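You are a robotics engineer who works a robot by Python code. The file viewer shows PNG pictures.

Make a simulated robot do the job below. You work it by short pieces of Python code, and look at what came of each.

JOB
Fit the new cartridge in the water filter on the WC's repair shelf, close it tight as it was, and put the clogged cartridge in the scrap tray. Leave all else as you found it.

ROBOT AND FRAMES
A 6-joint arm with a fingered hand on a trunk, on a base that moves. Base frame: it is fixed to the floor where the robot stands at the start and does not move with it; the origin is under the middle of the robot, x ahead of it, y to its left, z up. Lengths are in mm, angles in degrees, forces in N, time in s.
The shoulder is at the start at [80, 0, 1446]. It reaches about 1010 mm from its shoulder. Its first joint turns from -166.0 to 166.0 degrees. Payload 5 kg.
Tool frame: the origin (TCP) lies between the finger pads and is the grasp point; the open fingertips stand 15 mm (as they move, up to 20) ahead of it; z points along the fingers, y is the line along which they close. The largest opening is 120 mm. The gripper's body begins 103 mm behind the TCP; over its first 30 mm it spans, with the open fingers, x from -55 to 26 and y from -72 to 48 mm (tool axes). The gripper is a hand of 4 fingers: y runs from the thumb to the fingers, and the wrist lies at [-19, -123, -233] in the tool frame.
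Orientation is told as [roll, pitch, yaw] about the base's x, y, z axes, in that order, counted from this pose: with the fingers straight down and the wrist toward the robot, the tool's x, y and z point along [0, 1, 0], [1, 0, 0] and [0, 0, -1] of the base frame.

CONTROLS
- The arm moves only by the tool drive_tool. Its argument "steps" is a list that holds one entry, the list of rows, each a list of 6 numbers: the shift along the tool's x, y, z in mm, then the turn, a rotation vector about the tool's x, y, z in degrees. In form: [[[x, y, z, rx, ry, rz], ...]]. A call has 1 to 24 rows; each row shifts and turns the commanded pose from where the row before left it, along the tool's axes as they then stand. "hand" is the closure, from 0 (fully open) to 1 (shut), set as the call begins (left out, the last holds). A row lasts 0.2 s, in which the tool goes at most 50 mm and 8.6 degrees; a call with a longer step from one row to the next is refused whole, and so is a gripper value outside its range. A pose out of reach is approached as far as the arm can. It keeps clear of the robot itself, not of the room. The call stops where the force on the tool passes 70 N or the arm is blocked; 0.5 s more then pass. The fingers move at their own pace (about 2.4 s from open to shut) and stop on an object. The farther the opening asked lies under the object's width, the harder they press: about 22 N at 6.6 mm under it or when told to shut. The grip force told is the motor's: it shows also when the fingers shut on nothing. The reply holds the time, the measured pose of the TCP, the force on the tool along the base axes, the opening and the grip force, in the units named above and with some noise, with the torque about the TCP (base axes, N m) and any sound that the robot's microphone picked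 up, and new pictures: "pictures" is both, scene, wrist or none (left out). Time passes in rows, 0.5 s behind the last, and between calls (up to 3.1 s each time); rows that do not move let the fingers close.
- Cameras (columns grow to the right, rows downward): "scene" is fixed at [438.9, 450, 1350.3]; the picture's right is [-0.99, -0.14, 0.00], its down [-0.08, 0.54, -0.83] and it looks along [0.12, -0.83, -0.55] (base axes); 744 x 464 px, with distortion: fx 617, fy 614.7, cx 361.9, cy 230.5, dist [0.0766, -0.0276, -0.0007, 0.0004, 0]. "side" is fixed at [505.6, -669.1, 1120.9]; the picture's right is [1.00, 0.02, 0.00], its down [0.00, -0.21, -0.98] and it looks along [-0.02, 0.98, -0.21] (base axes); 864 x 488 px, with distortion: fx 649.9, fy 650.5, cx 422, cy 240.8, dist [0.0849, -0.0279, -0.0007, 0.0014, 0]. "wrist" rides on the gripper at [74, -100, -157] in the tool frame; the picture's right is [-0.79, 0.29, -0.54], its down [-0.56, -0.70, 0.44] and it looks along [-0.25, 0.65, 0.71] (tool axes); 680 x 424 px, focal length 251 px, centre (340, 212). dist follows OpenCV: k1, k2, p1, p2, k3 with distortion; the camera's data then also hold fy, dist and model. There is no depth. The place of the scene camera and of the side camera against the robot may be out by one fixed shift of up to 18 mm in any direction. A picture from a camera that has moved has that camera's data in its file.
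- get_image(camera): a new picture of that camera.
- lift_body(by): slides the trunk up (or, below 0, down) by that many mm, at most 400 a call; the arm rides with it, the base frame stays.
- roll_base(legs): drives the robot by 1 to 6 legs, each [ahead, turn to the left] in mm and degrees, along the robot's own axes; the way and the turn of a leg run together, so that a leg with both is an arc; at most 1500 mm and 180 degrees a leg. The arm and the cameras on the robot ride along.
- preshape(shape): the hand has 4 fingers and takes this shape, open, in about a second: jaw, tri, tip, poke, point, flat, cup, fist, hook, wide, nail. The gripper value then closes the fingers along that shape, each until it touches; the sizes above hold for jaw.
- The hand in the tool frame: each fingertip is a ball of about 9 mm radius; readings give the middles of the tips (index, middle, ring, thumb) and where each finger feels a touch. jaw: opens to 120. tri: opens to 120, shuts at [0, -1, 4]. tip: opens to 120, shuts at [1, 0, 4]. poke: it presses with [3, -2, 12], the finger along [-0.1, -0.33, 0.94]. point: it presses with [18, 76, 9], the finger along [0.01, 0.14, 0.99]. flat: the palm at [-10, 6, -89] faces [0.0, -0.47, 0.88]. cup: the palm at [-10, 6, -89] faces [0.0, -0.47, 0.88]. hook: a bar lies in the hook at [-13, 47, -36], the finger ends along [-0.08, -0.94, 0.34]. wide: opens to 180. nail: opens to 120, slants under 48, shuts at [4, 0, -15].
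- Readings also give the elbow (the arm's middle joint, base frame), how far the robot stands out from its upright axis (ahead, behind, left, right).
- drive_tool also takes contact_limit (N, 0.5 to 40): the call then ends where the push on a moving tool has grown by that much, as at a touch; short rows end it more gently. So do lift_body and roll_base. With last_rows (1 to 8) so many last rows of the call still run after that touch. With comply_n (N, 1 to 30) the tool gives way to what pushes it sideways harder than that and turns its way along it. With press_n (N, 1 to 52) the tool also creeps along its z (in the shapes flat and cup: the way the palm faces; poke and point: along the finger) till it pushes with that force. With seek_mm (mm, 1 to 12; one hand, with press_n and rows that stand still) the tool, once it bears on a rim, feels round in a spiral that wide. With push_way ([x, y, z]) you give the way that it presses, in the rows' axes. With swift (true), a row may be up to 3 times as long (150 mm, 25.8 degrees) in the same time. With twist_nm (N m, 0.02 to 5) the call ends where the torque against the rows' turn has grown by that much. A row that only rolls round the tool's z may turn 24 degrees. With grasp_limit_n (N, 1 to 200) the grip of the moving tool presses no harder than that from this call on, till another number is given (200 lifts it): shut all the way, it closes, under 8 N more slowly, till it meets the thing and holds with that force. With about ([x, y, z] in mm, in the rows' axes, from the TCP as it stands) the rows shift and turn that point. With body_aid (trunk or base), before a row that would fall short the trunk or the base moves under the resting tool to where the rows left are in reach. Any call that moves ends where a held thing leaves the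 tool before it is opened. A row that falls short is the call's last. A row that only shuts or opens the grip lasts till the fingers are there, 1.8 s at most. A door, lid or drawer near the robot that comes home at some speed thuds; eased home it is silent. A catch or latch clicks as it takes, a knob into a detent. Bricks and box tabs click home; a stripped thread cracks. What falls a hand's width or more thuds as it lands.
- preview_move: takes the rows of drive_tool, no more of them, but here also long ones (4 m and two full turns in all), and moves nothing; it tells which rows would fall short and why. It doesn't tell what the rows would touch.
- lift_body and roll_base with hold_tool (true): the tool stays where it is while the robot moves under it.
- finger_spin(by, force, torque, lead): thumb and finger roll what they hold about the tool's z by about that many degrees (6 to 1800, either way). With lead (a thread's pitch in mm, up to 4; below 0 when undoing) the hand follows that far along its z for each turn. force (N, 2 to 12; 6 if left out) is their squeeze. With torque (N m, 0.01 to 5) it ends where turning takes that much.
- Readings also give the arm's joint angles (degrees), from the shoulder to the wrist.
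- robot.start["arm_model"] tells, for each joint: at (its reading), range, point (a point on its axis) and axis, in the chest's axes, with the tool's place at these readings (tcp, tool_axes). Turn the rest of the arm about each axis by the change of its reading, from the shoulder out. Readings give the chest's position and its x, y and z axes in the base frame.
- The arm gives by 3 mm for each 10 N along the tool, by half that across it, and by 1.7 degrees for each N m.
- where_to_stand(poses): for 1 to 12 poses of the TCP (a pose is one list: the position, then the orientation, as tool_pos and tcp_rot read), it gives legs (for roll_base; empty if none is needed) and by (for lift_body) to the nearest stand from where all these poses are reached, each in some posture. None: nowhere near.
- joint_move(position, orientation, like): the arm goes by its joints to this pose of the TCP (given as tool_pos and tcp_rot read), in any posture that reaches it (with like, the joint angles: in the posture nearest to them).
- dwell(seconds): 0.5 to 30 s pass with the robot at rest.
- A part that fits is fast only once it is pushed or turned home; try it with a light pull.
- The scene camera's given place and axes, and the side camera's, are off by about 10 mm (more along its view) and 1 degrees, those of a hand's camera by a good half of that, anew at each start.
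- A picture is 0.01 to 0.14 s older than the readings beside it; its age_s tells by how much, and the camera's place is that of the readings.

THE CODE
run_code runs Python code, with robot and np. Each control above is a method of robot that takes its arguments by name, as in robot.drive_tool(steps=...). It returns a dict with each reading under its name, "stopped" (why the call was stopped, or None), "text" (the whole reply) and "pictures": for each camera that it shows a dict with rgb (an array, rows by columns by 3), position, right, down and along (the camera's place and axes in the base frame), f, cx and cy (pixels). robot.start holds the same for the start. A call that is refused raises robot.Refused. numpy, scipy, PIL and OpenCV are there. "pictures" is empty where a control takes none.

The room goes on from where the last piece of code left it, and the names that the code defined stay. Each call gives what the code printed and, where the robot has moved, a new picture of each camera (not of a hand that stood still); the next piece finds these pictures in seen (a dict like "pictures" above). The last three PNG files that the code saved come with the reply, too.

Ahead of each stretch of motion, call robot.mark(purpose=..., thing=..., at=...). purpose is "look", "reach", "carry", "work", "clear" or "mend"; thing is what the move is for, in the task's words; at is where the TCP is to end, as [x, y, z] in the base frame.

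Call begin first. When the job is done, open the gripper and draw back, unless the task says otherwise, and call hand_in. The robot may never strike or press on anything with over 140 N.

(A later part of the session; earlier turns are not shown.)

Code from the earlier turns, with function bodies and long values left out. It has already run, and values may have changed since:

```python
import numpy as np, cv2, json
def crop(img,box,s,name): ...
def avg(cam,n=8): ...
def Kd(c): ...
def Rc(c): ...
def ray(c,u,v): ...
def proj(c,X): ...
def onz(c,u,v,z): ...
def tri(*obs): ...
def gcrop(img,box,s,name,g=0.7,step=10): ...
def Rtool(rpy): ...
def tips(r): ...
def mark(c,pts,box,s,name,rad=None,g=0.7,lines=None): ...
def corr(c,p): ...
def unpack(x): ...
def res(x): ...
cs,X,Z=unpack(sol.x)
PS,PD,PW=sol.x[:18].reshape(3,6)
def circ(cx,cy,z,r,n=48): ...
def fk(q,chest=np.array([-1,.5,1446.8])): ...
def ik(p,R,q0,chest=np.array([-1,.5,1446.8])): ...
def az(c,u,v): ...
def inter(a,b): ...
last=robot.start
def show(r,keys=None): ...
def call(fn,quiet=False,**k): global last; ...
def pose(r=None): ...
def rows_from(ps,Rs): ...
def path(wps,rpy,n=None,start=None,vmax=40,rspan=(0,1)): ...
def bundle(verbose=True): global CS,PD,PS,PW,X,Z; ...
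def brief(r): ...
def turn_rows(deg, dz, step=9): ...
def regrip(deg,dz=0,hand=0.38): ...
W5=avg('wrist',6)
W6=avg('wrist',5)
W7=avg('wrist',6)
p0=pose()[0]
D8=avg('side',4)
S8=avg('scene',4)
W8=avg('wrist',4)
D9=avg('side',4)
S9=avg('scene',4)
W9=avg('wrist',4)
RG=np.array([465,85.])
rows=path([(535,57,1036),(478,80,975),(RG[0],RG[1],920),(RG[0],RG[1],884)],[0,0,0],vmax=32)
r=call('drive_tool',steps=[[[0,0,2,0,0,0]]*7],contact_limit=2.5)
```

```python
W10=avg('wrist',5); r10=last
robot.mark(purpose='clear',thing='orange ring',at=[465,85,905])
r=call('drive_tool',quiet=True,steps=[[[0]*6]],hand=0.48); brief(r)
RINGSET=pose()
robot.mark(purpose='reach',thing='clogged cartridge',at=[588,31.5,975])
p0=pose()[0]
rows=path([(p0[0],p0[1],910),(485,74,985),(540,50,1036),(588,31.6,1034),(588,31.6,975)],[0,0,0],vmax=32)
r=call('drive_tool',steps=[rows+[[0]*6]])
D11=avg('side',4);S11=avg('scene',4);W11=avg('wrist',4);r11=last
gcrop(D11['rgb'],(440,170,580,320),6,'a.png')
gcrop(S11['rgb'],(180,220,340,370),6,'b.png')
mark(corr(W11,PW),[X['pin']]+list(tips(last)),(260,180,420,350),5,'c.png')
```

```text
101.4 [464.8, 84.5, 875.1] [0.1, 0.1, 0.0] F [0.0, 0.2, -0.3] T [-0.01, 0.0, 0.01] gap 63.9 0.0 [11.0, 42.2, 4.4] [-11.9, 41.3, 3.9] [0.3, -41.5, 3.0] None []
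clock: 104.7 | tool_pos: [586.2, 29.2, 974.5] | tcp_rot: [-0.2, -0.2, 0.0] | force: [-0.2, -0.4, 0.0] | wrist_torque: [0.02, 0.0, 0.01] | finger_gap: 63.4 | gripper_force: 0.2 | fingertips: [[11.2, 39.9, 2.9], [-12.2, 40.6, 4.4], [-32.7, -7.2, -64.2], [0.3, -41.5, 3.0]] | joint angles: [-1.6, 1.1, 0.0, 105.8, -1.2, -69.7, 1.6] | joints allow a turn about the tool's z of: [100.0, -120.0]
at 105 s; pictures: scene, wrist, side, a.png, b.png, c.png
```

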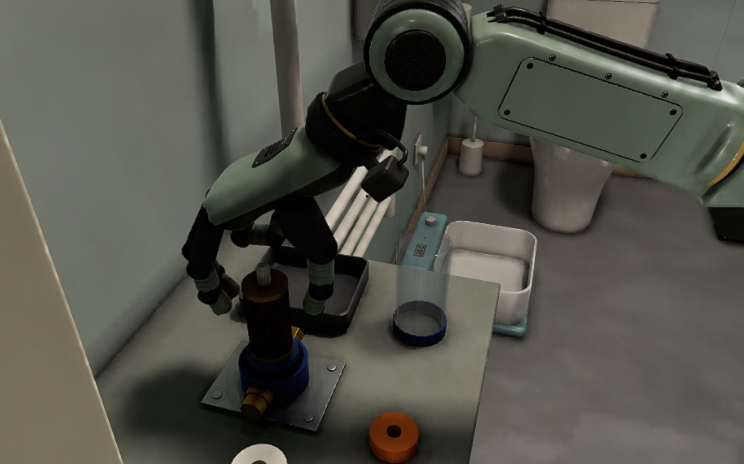

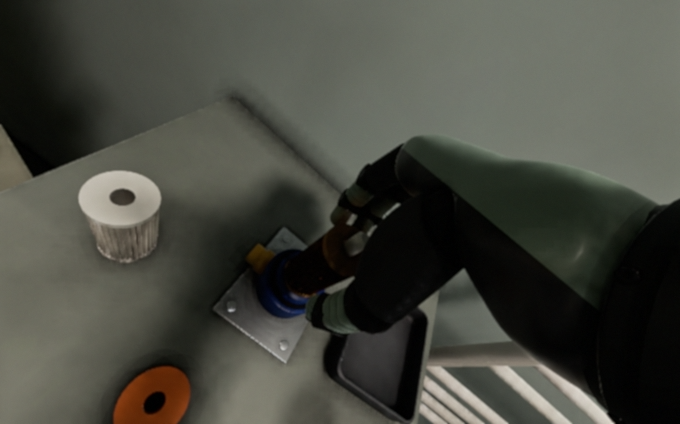

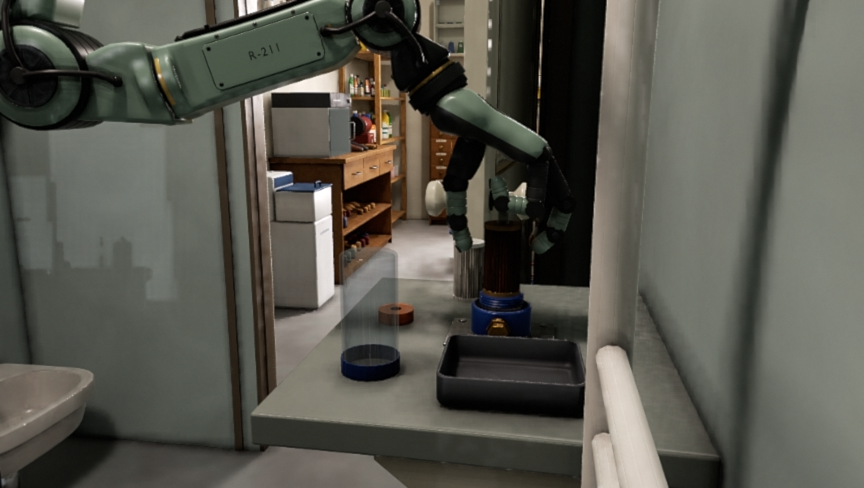

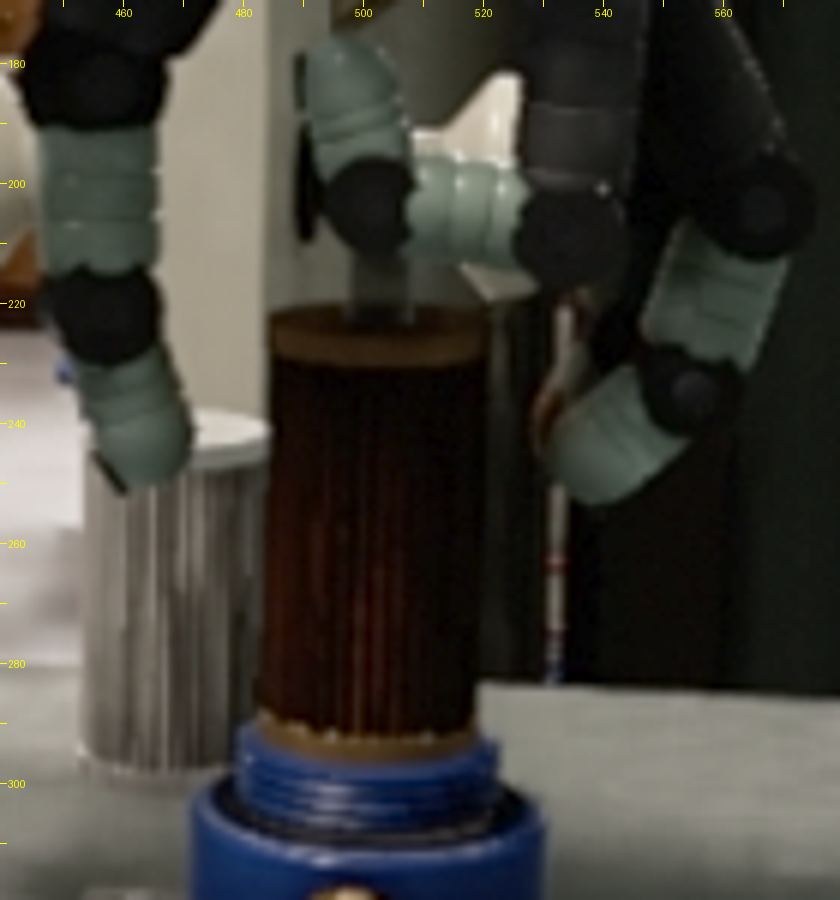

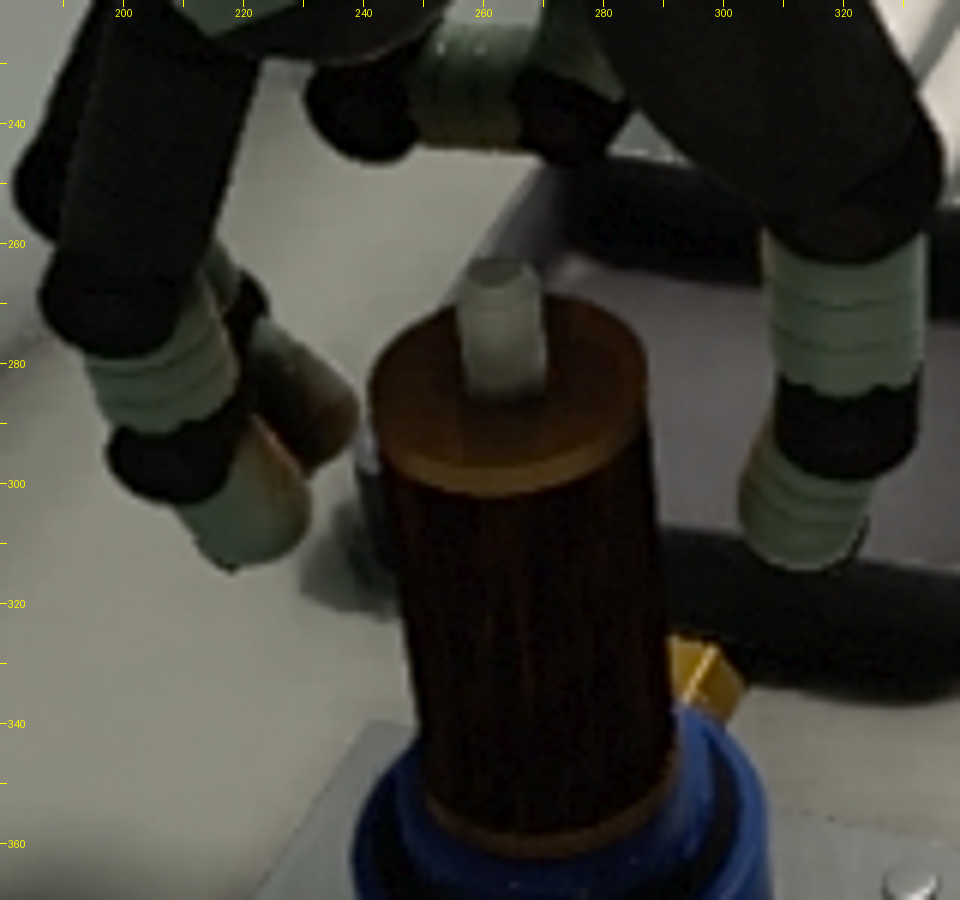

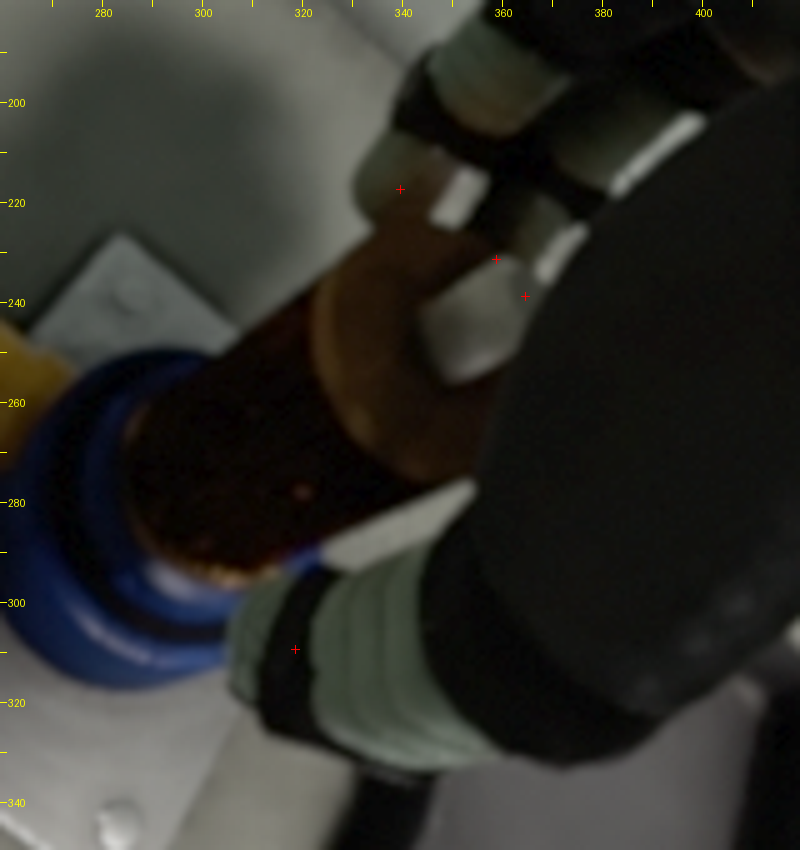

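```python
rows=path([(588.0,31.6,975)],[0,0,0],n=2)+[[0]*6]*6
r=call('drive_tool',steps=[rows],hand=1.0,grasp_limit_n=14)
if r['gripper_force']<11: r=call('dwell',seconds=0.5)
CARTPOSE=pose(); rC=r
W12=avg('wrist',4)
robot.mark(purpose='carry',thing='clogged cartridge',at=[580,-104,926])
r=call('drive_tool',steps=[[[0,0,-3,0,0,0]]+[[0,0,-10,0,0,0]]*11],contact_limit=8)
D13=avg('side',4);S13=avg('scene',4);W13=avg('wrist',4);r13=last
gcrop(D13['rgb'],(440,110,580,340),5,'a.png')
gcrop(S13['rgb'],(180,140,340,400),4,'b.png')
mark(corr(W13,PW),[X['pin']]+list(tips(last)),(200,180,420,424),4,'c.png')
```

```text
clock: 106.8 | tool_pos: [588.6, 32.9, 974.6] | tcp_rot: [0.1, 0.1, 0.0] | force: [0.6, -0.1, 0.7] | mean force: [0.0, -0.07, 0.09] | wrist_torque: [0.01, -0.01, 0.0] | finger_gap: 35.0 | gripper_force: 10.2 | fingertips: [[10.4, 24.9, 4.7], [-11.4, 26.5, 3.9], [-33.7, -8.8, -70.9], [-0.2, -27.8, 3.8]] | touch: [[6.3, 19.1, 5.0], [-8.7, 18.7, 4.3], -, [1.4, -19.9, 2.4]] | joint angles: [-2.0, 1.6, 0.0, 105.7, -1.3, -70.4, 2.1] | joints allow a turn about the tool's z of: [100.0, -120.0]
clock: 107.3 | tool_pos: [588.6, 32.9, 974.6] | tcp_rot: [0.1, 0.1, 0.0] | force: [0.7, 0.3, -0.2] | mean force: [0.14, 0.21, 0.2] | wrist_torque: [0.03, 0.02, 0.03] | finger_gap: 34.4 | gripper_force: 9.7 | fingertips: [[10.4, 24.9, 4.7], [-11.4, 26.5, 3.9], [-33.4, -7.0, -74.7], [-0.2, -27.8, 3.8]] | touch: [[7.1, 19.0, 5.1], [-9.2, 17.9, 4.0], -, [1.0, -19.5, 3.0]] | joint angles: [-2.0, 1.6, 0.0, 105.7, -1.3, -70.4, 2.1]
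clock: 112.4 | tool_pos: [592.9, 34.0, 1089.2] | tcp_rot: [0.1, 0.1, 0.0] | force: [0.2, 0.9, -0.3] | wrist_torque: [0.01, 0.0, 0.0] | finger_gap: 34.1 | gripper_force: 14.1 | fingertips: [[11.7, 24.3, 3.9], [-11.6, 24.6, 3.9], [-32.8, -5.0, -78.3], [-0.2, -27.8, 3.8]] | touch: [[6.4, 19.7, 3.8], [-9.0, 19.3, 5.0], -, [1.4, -20.4, 2.8]] | joint angles: [-2.0, 7.7, 0.0, 118.5, -1.1, -89.4, 1.6] | joints allow a turn about the tool's z of: [70.0, -80.0]
at 112 s; pictures: scene, wrist, side, a.png, b.png, c.png
```

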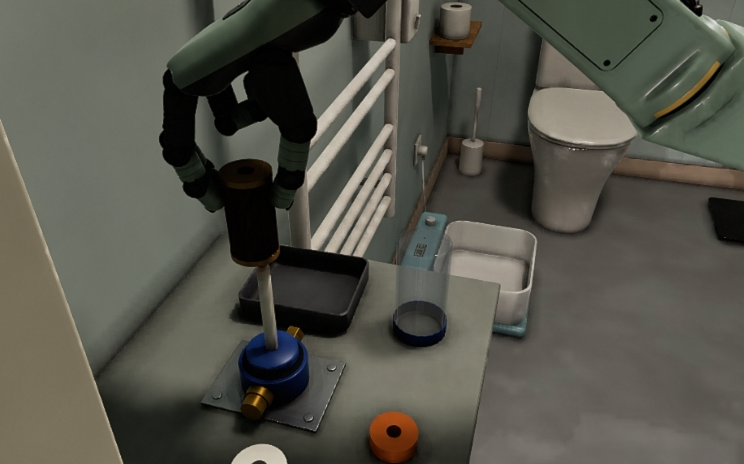

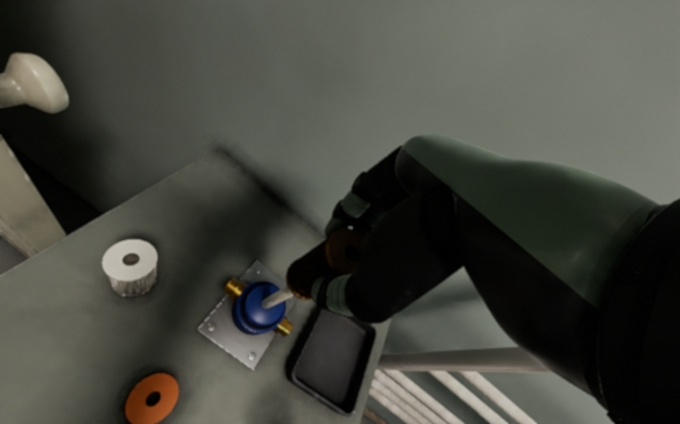

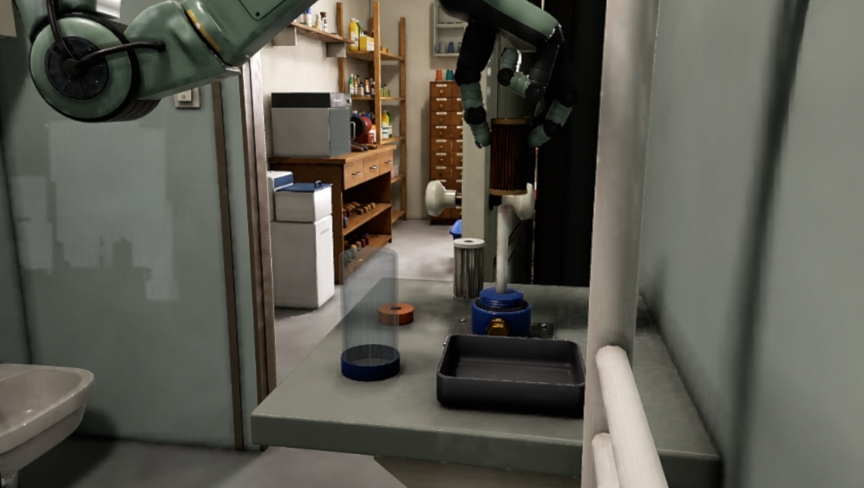

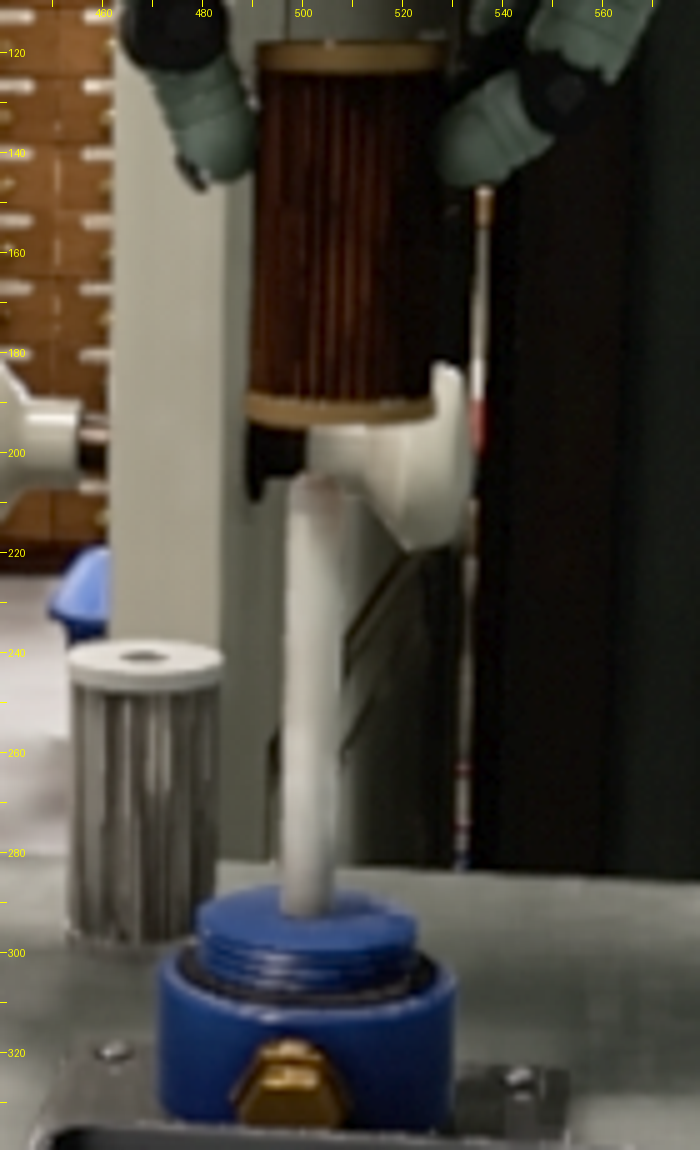

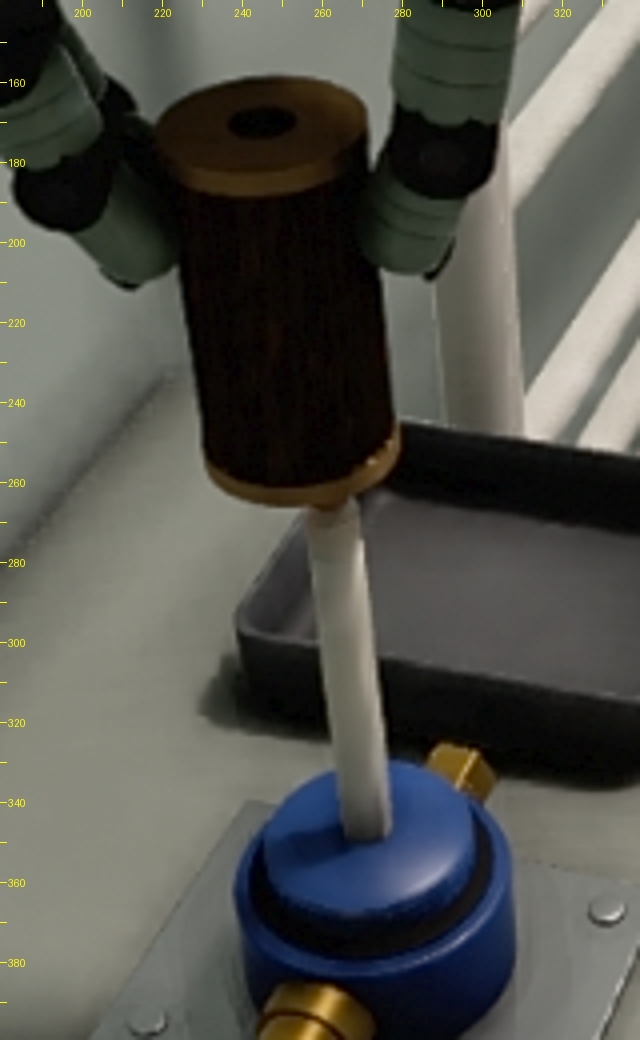

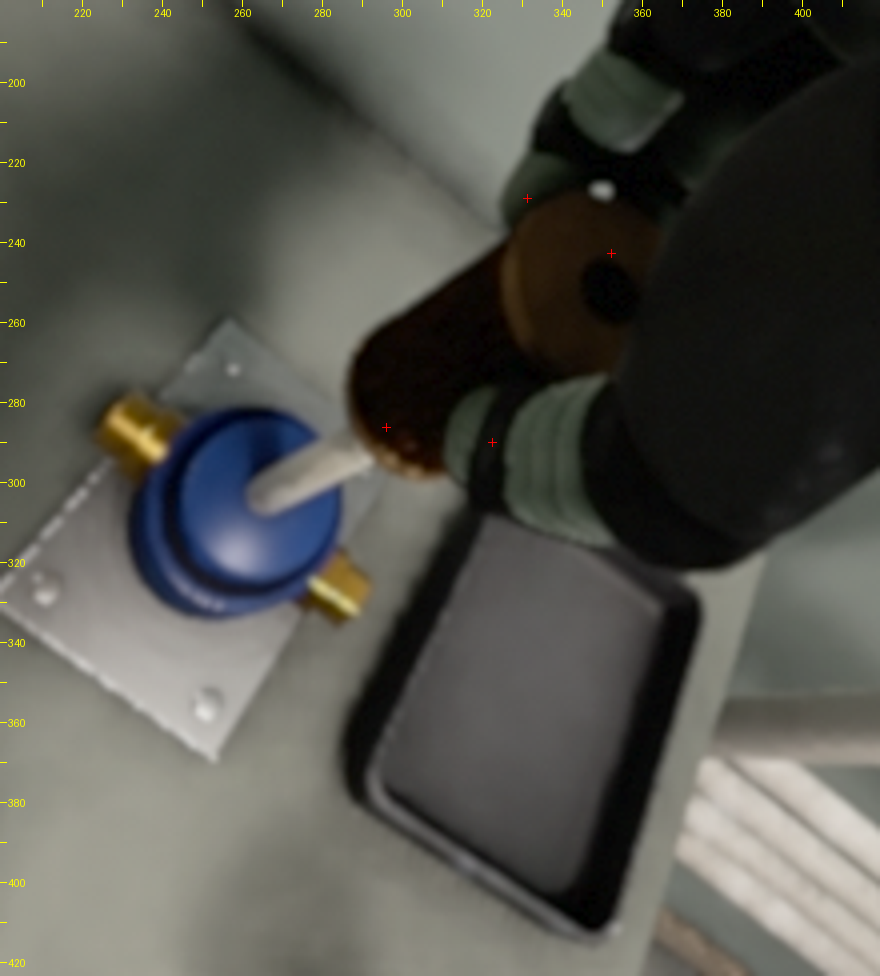

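```python
rows=path([(590,-15,1090),(585,-85,1030),(583,-104,975),(583,-104,938)],[0,0,0],vmax=32)
r=call('drive_tool',quiet=True,steps=[rows]); brief(r)
r=call('drive_tool',steps=[[[0,0,2,0,0,0]]*9],contact_limit=2.5)
gcrop(avg('side',3)['rgb'],(420,250,600,420),5,'a.png')
gcrop(avg('scene',3)['rgb'],(220,180,400,350),5,'b.png')
```

```text
115.1 [581.7, -104.8, 936.3] [0.1, 0.2, 0.0] F [-0.6, -1.2, -0.4] T [0.04, 0.01, 0.03] gap 34.1 13.9 [11.7, 24.3, 3.9] [-11.5, 25.4, 4.6] [-0.2, -27.8, 3.8] None []
clock: 117.1 | tool_pos: [580.7, -104.0, 926.2] | tcp_rot: [0.1, 0.1, 0.0] | force: [0.1, -0.8, 0.5] | wrist_torque: [0.01, -0.02, -0.03] | finger_gap: 34.1 | gripper_force: 14.2 | fingertips: [[12.0, 24.2, 4.6], [-11.8, 25.0, 3.4], [-32.8, -5.0, -78.3], [0.4, -26.6, 3.3]] | touch: [[7.2, 18.9, 3.7], [-9.4, 19.0, 3.9], -, [0.9, -20.2, 3.4]] | joint angles: [18.2, 2.5, 0.0, 96.5, 12.1, -64.0, -20.1] | joints allow a turn about the tool's z of: [180.0, -160.0] | stopped in row 7: the force on the tool changed by as much as was asked; the commanded pose now lies on the row's line, as far along as the tool got
at 117 s; pictures: scene, wrist, side, a.png, b.png
```

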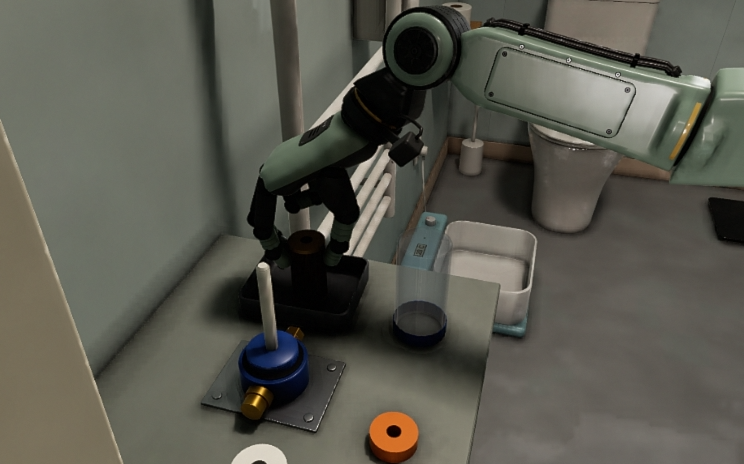

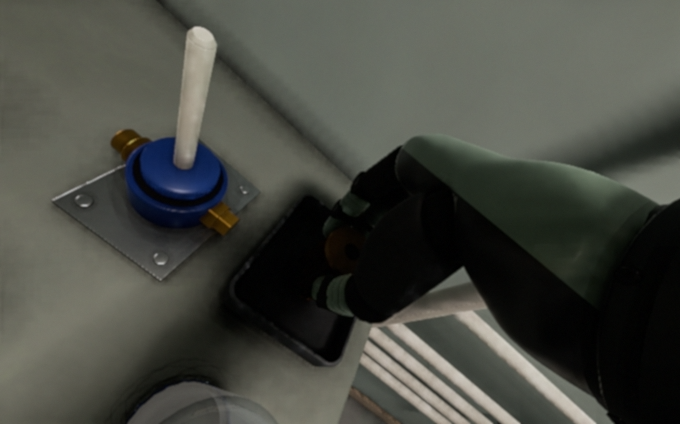

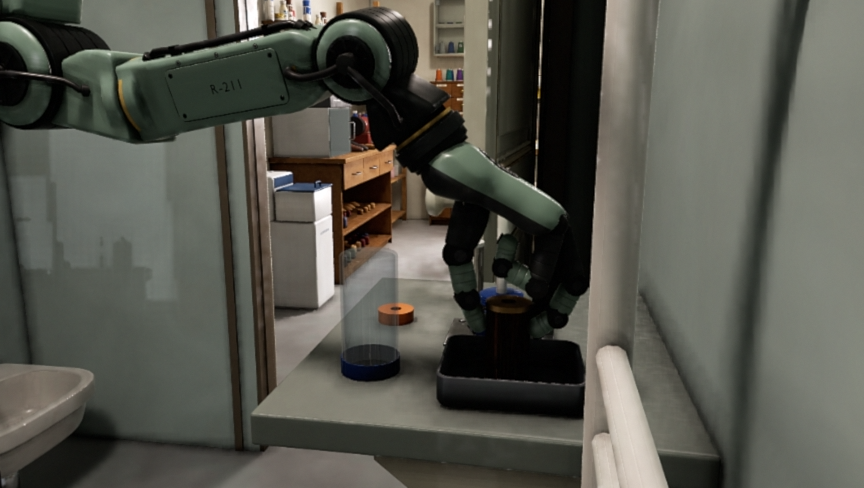

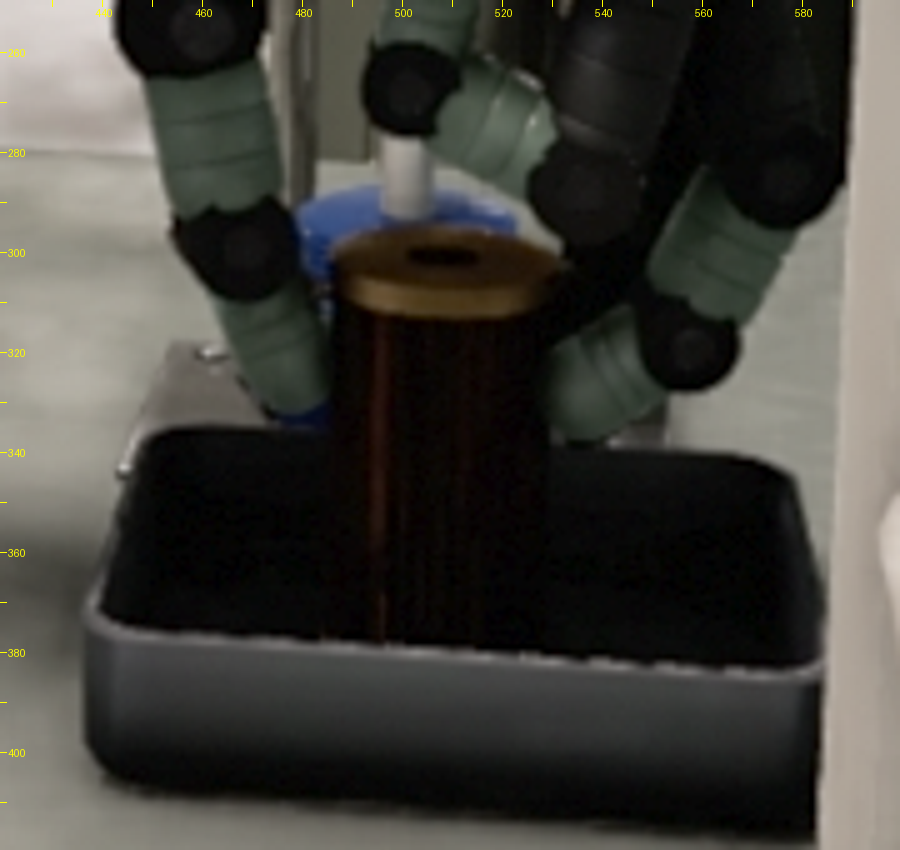

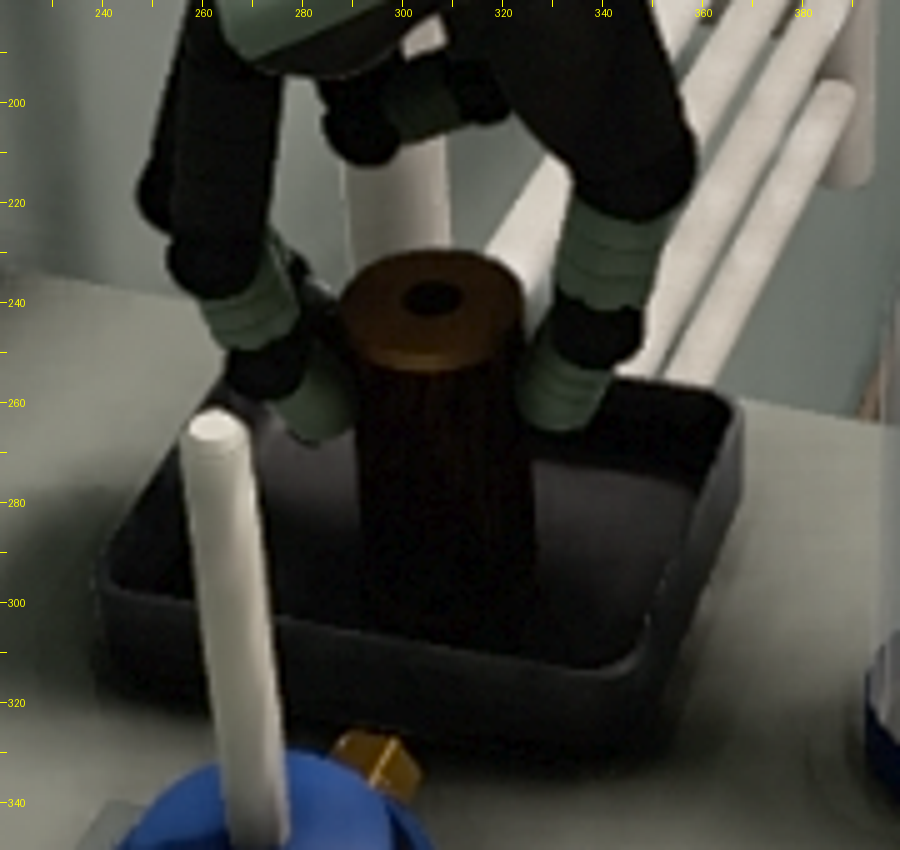

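```python
W14=avg('wrist',5); r14=last
from scipy import ndimage as ndi
def hole(c,P,rad_mm=10,dark=True):
    cc=corr(c,PW) if 'dist' not in c else c
    u,v=proj(cc,P)[0]; g=c['rgb'].astype(float).mean(2)
    ring=proj(cc,circ(P[0],P[1],P[2],rad_mm+3))
    m=np.zeros(g.shape,np.uint8); cv2.fillPoly(m,[ring.round().astype(np.int32)],1)
    vals=g[m>0]; lo,hi=np.percentile(vals,5),np.percentile(vals,75); thr=(lo+hi)/2
    b=(g<thr)&(m>0); lab,n=ndi.label(b); k=np.argmax(ndi.sum(b,lab,range(1,n+1)))+1
    b=lab==k; yy,xx=np.nonzero(b); return (xx.mean(),yy.mean()),(u,v),b.sum()
obs=[]
for nm,c in dict(W5=W5,W6=W6,W7=W7,W8=W8,W9=W9,W10=W10,W11=W11,W13=W13).items():
    uv,pr,n=hole(c,X['nc']); cc=corr(c,PW); obs.append((cc,)+uv)
    print(nm,np.round(uv,1),np.round(pr,1),n,onz(cc,uv[0],uv[1],939).round(1))
print(tri(*obs))
```

```text
W5 [125.6 219.4] [125.9 220.9] 271 [558.4 179.2 939. ]
W6 [134.1 266.4] [136.3 267.7] 123 [557.6 180.8 939. ]
W7 [135.7  25.5] [136.9  25.2] 122 [557.5 179.3 939. ]
W8 [127.4 218.6] [127.6 218.7] 274 [557.6 178.4 939. ]
W9 [131.2 235.7] [132.  237.3] 213 [558.4 179.6 939. ]
W10 [318.2  70.7] [322.7  71.2] 99 [556.  180.7 939. ]
W11 [122.1 196.9] [122.6 198.2] 345 [558.3 179.2 939. ]
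W13 [130.7 259.1] [131.1 260.2] 161 [558.1 179.2 939. ]
(array([558.5, 180. , 937.7]), [np.float64(0.5), np.float64(1.2), np.float64(0.4), np.float64(1.1), np.float64(0.3), np.float64(1.0), np.float64(0.4), np.float64(0.5)])
at 117 s; pictures: none, as the robot has not moved
```

```python
robot.mark(purpose='clear',thing='clogged cartridge',at=[581,-104,965])
r=call('drive_tool',quiet=True,steps=[[[0]*6]],hand=0.47); brief(r)
robot.mark(purpose='reach',thing='new cartridge',at=[559,180,923])
p0=pose()[0]
rows=path([(p0[0],p0[1],968),(575,-50,1030),(568,40,1044),(561,130,1025),(558.8,179.6,968),(558.8,179.6,923.5)],[0,0,0],vmax=36)
print(len(rows))
r=call('drive_tool',steps=[rows+[[0]*6]])
D15=avg('side',4);S15=avg('scene',4);W15=avg('wrist',4);r15=last
gcrop(D15['rgb'],(410,190,530,310),7,'a.png')
gcrop(S15['rgb'],(170,340,340,464),6,'b.png')
mark(corr(W15,PW),[np.array([558.3,179.6,938])]+list(tips(last)),(260,180,420,350),5,'c.png')
```

```text
118.6 [580.9, -104.0, 925.8] [0.1, 0.1, 0.0] F [0.6, 0.4, -1.1] T [-0.01, 0.02, 0.01] gap 62.9 0.0 [10.5, 38.7, 3.7] [-12.3, 39.9, 4.3] [-0.6, -41.8, 2.8] None []
17
clock: 122.5 | tool_pos: [558.8, 178.5, 925.7] | tcp_rot: [-0.2, -0.1, 0.0] | force: [0.0, 0.4, 0.1] | wrist_torque: [0.0, -0.01, 0.0] | finger_gap: 62.5 | gripper_force: 0.0 | fingertips: [[10.5, 38.7, 3.7], [-12.3, 39.9, 4.3], [-33.3, -8.2, -65.9], [-0.6, -41.8, 2.8]] | joint angles: [-24.1, 1.3, 0.0, 97.7, -15.7, -65.3, 26.3] | joints allow a turn about the tool's z of: [140.0, -190.0]
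at 123 s; pictures: scene, wrist, side, a.png, b.png, c.png
```

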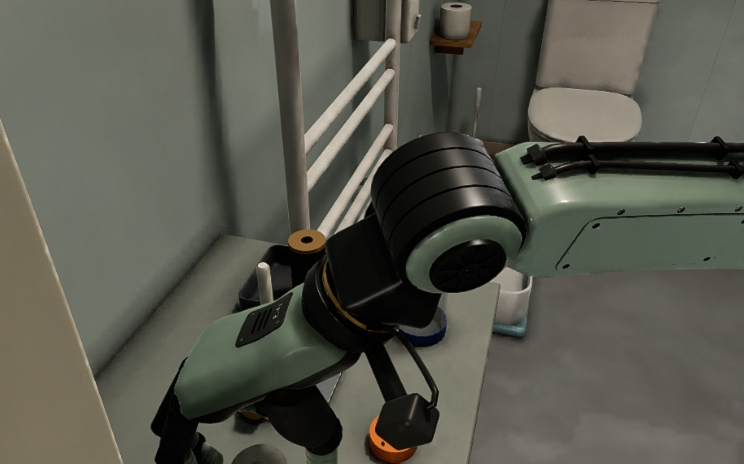

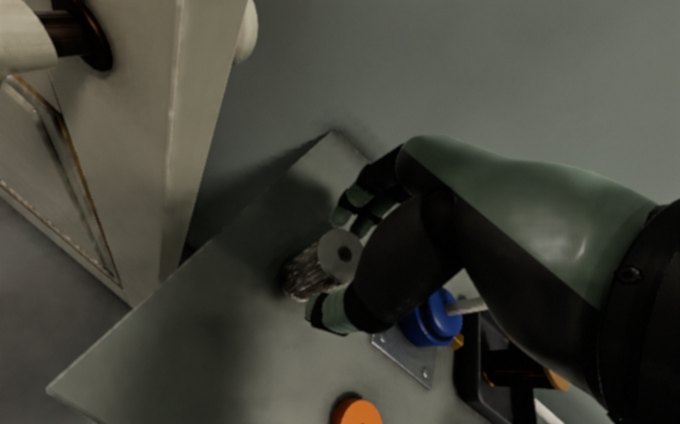

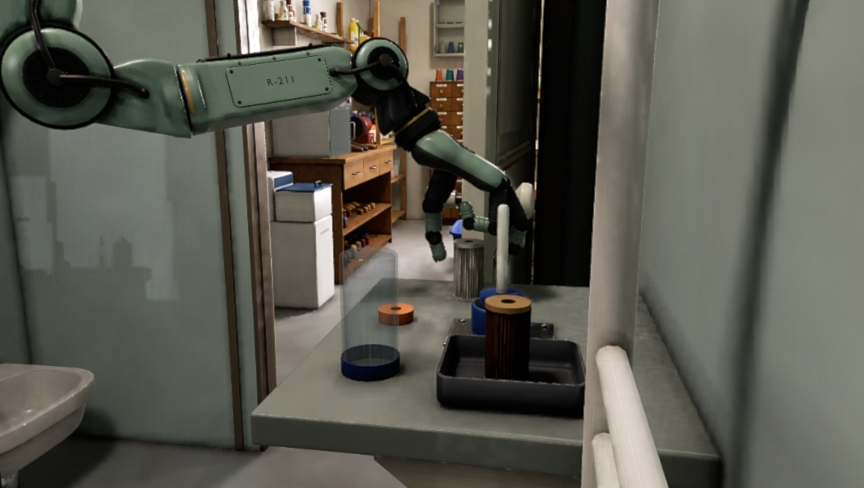

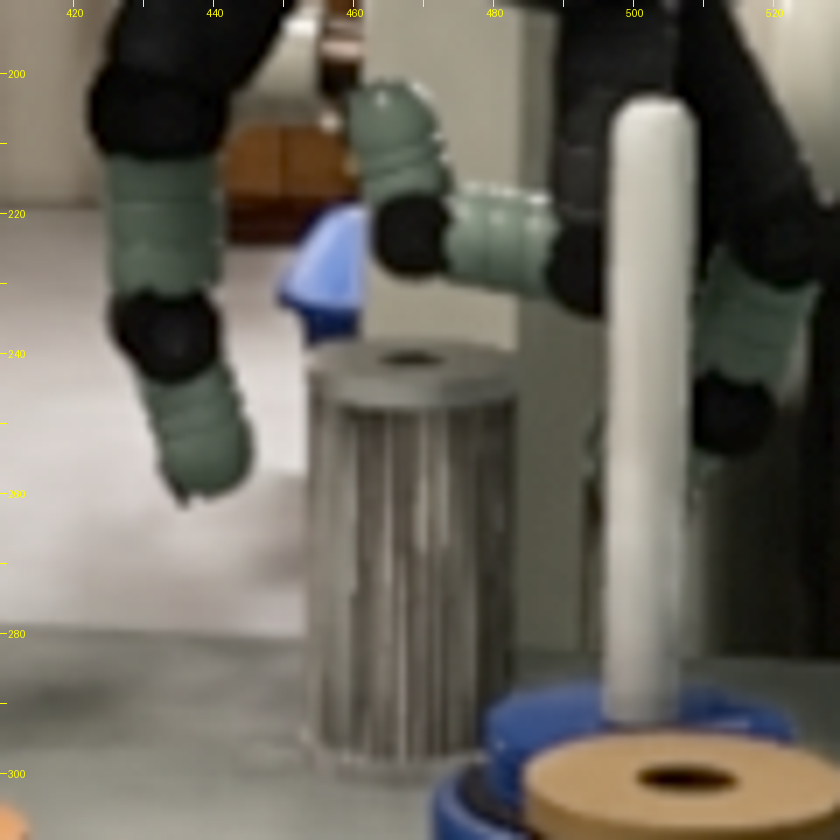

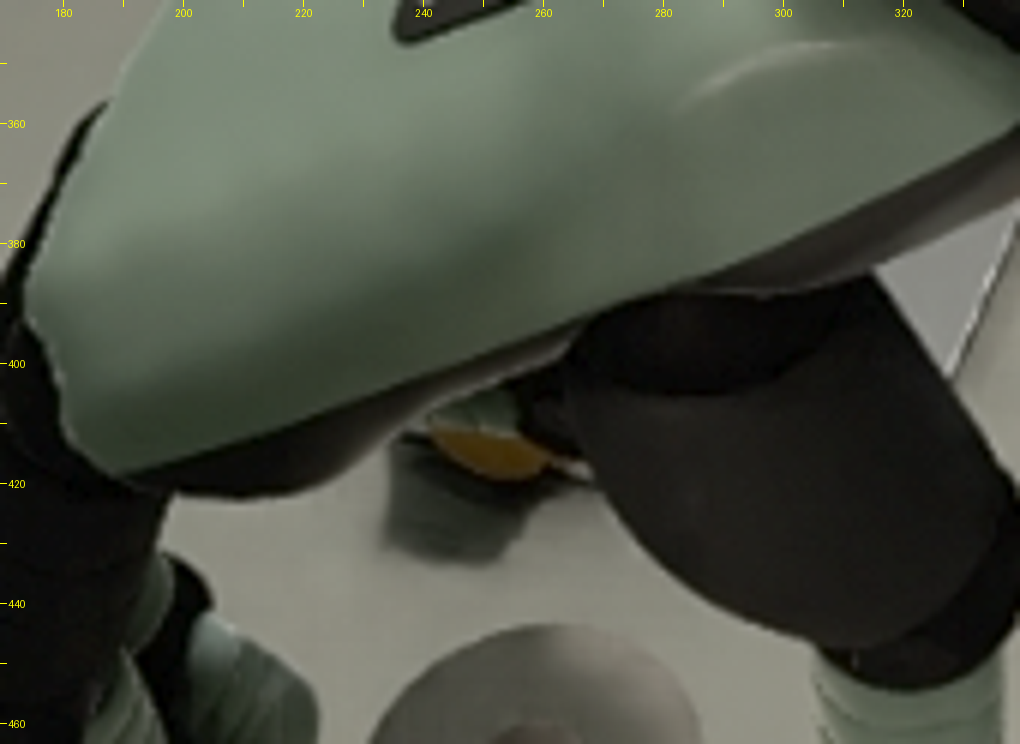

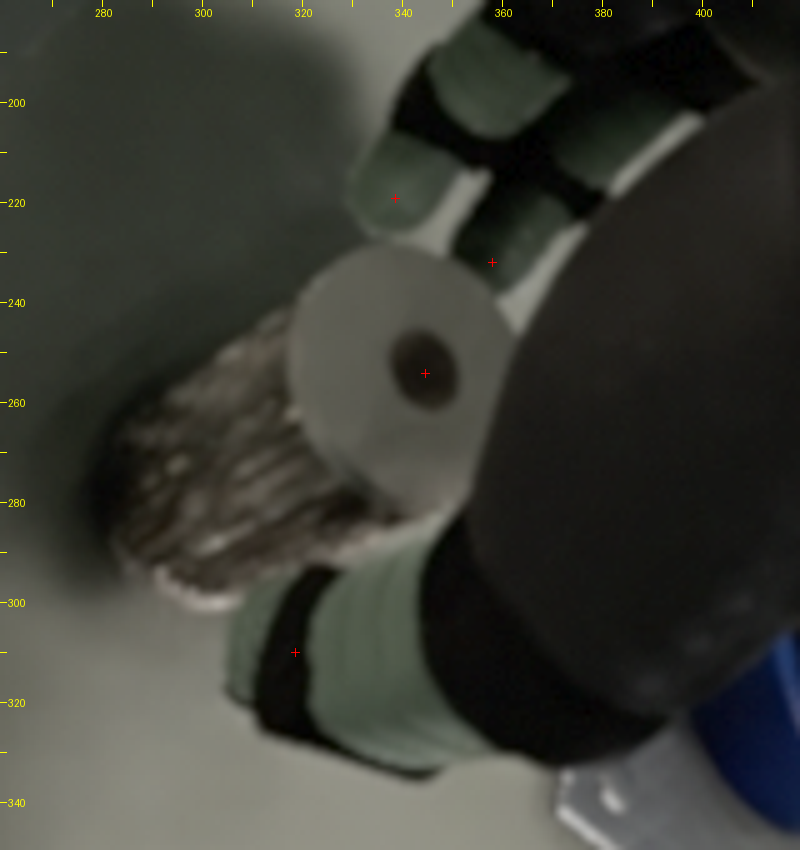

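```python
rows=path([(558.8,179.4,924)],[0,0,0],n=2)+[[0]*6]*7
r=call('drive_tool',steps=[rows],hand=1.0,grasp_limit_n=16)
NEWPOSE=pose()
robot.mark(purpose='carry',thing='new cartridge',at=[588,32,975])
p0=pose()[0]
rows=path([(p0[0],p0[1],965),(563,158,1050),(577,85,1090),(587.8,31.6,1085)],[0,0,0],vmax=30)
r=call('drive_tool',steps=[rows+[[0]*6]*2])
D16=avg('side',6);S16=avg('scene',6);W16=avg('wrist',6);r16=last
gcrop(D16['rgb'],(460,110,560,240),8,'a.png')
gcrop(S16['rgb'],(200,150,320,300),7,'b.png')
mark(corr(W16,PW),[X['pin']]+list(tips(last)),(240,210,380,340),7,'c.png')
```

```text
clock: 124.8 | tool_pos: [558.2, 179.9, 923.6] | tcp_rot: [-0.1, -0.2, 0.0] | force: [-0.8, 0.6, 0.1] | mean force: [0.05, 0.19, 0.09] | wrist_torque: [0.02, -0.04, 0.01] | finger_gap: 34.8 | gripper_force: 15.6 | fingertips: [[11.8, 25.1, 4.2], [-12.2, 24.6, 4.0], [-32.4, -7.9, -72.9], [0.3, -27.0, 2.6]] | touch: [[8.8, 18.7, 4.3], [-7.5, 20.7, 3.7], -, [-1.1, -20.0, 2.5]] | joint angles: [-24.3, 1.3, 0.0, 97.4, -15.9, -65.0, 26.7] | joints allow a turn about the tool's z of: [140.0, -190.0]
clock: 127.9 | tool_pos: [587.9, 31.4, 1083.2] | tcp_rot: [-0.1, -0.1, 0.0] | force: [0.5, -0.1, -0.8] | mean force: [-0.12, -0.12, -0.28] | wrist_torque: [0.04, 0.0, -0.03] | finger_gap: 34.1 | gripper_force: 15.7 | fingertips: [[11.2, 25.4, 5.2], [-12.2, 24.6, 4.0], [-33.1, -5.8, -77.7], [0.3, -27.0, 2.6]] | touch: [[9.4, 20.5, 4.8], [-7.7, 20.2, 4.0], -, [-1.2, -19.3, 2.8]] | joint angles: [-1.7, 6.7, 0.0, 118.7, -1.0, -88.3, 1.4] | joints allow a turn about the tool's z of: [70.0, -80.0]
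at 128 s; pictures: scene, wrist, side, a.png, b.png, c.png
```

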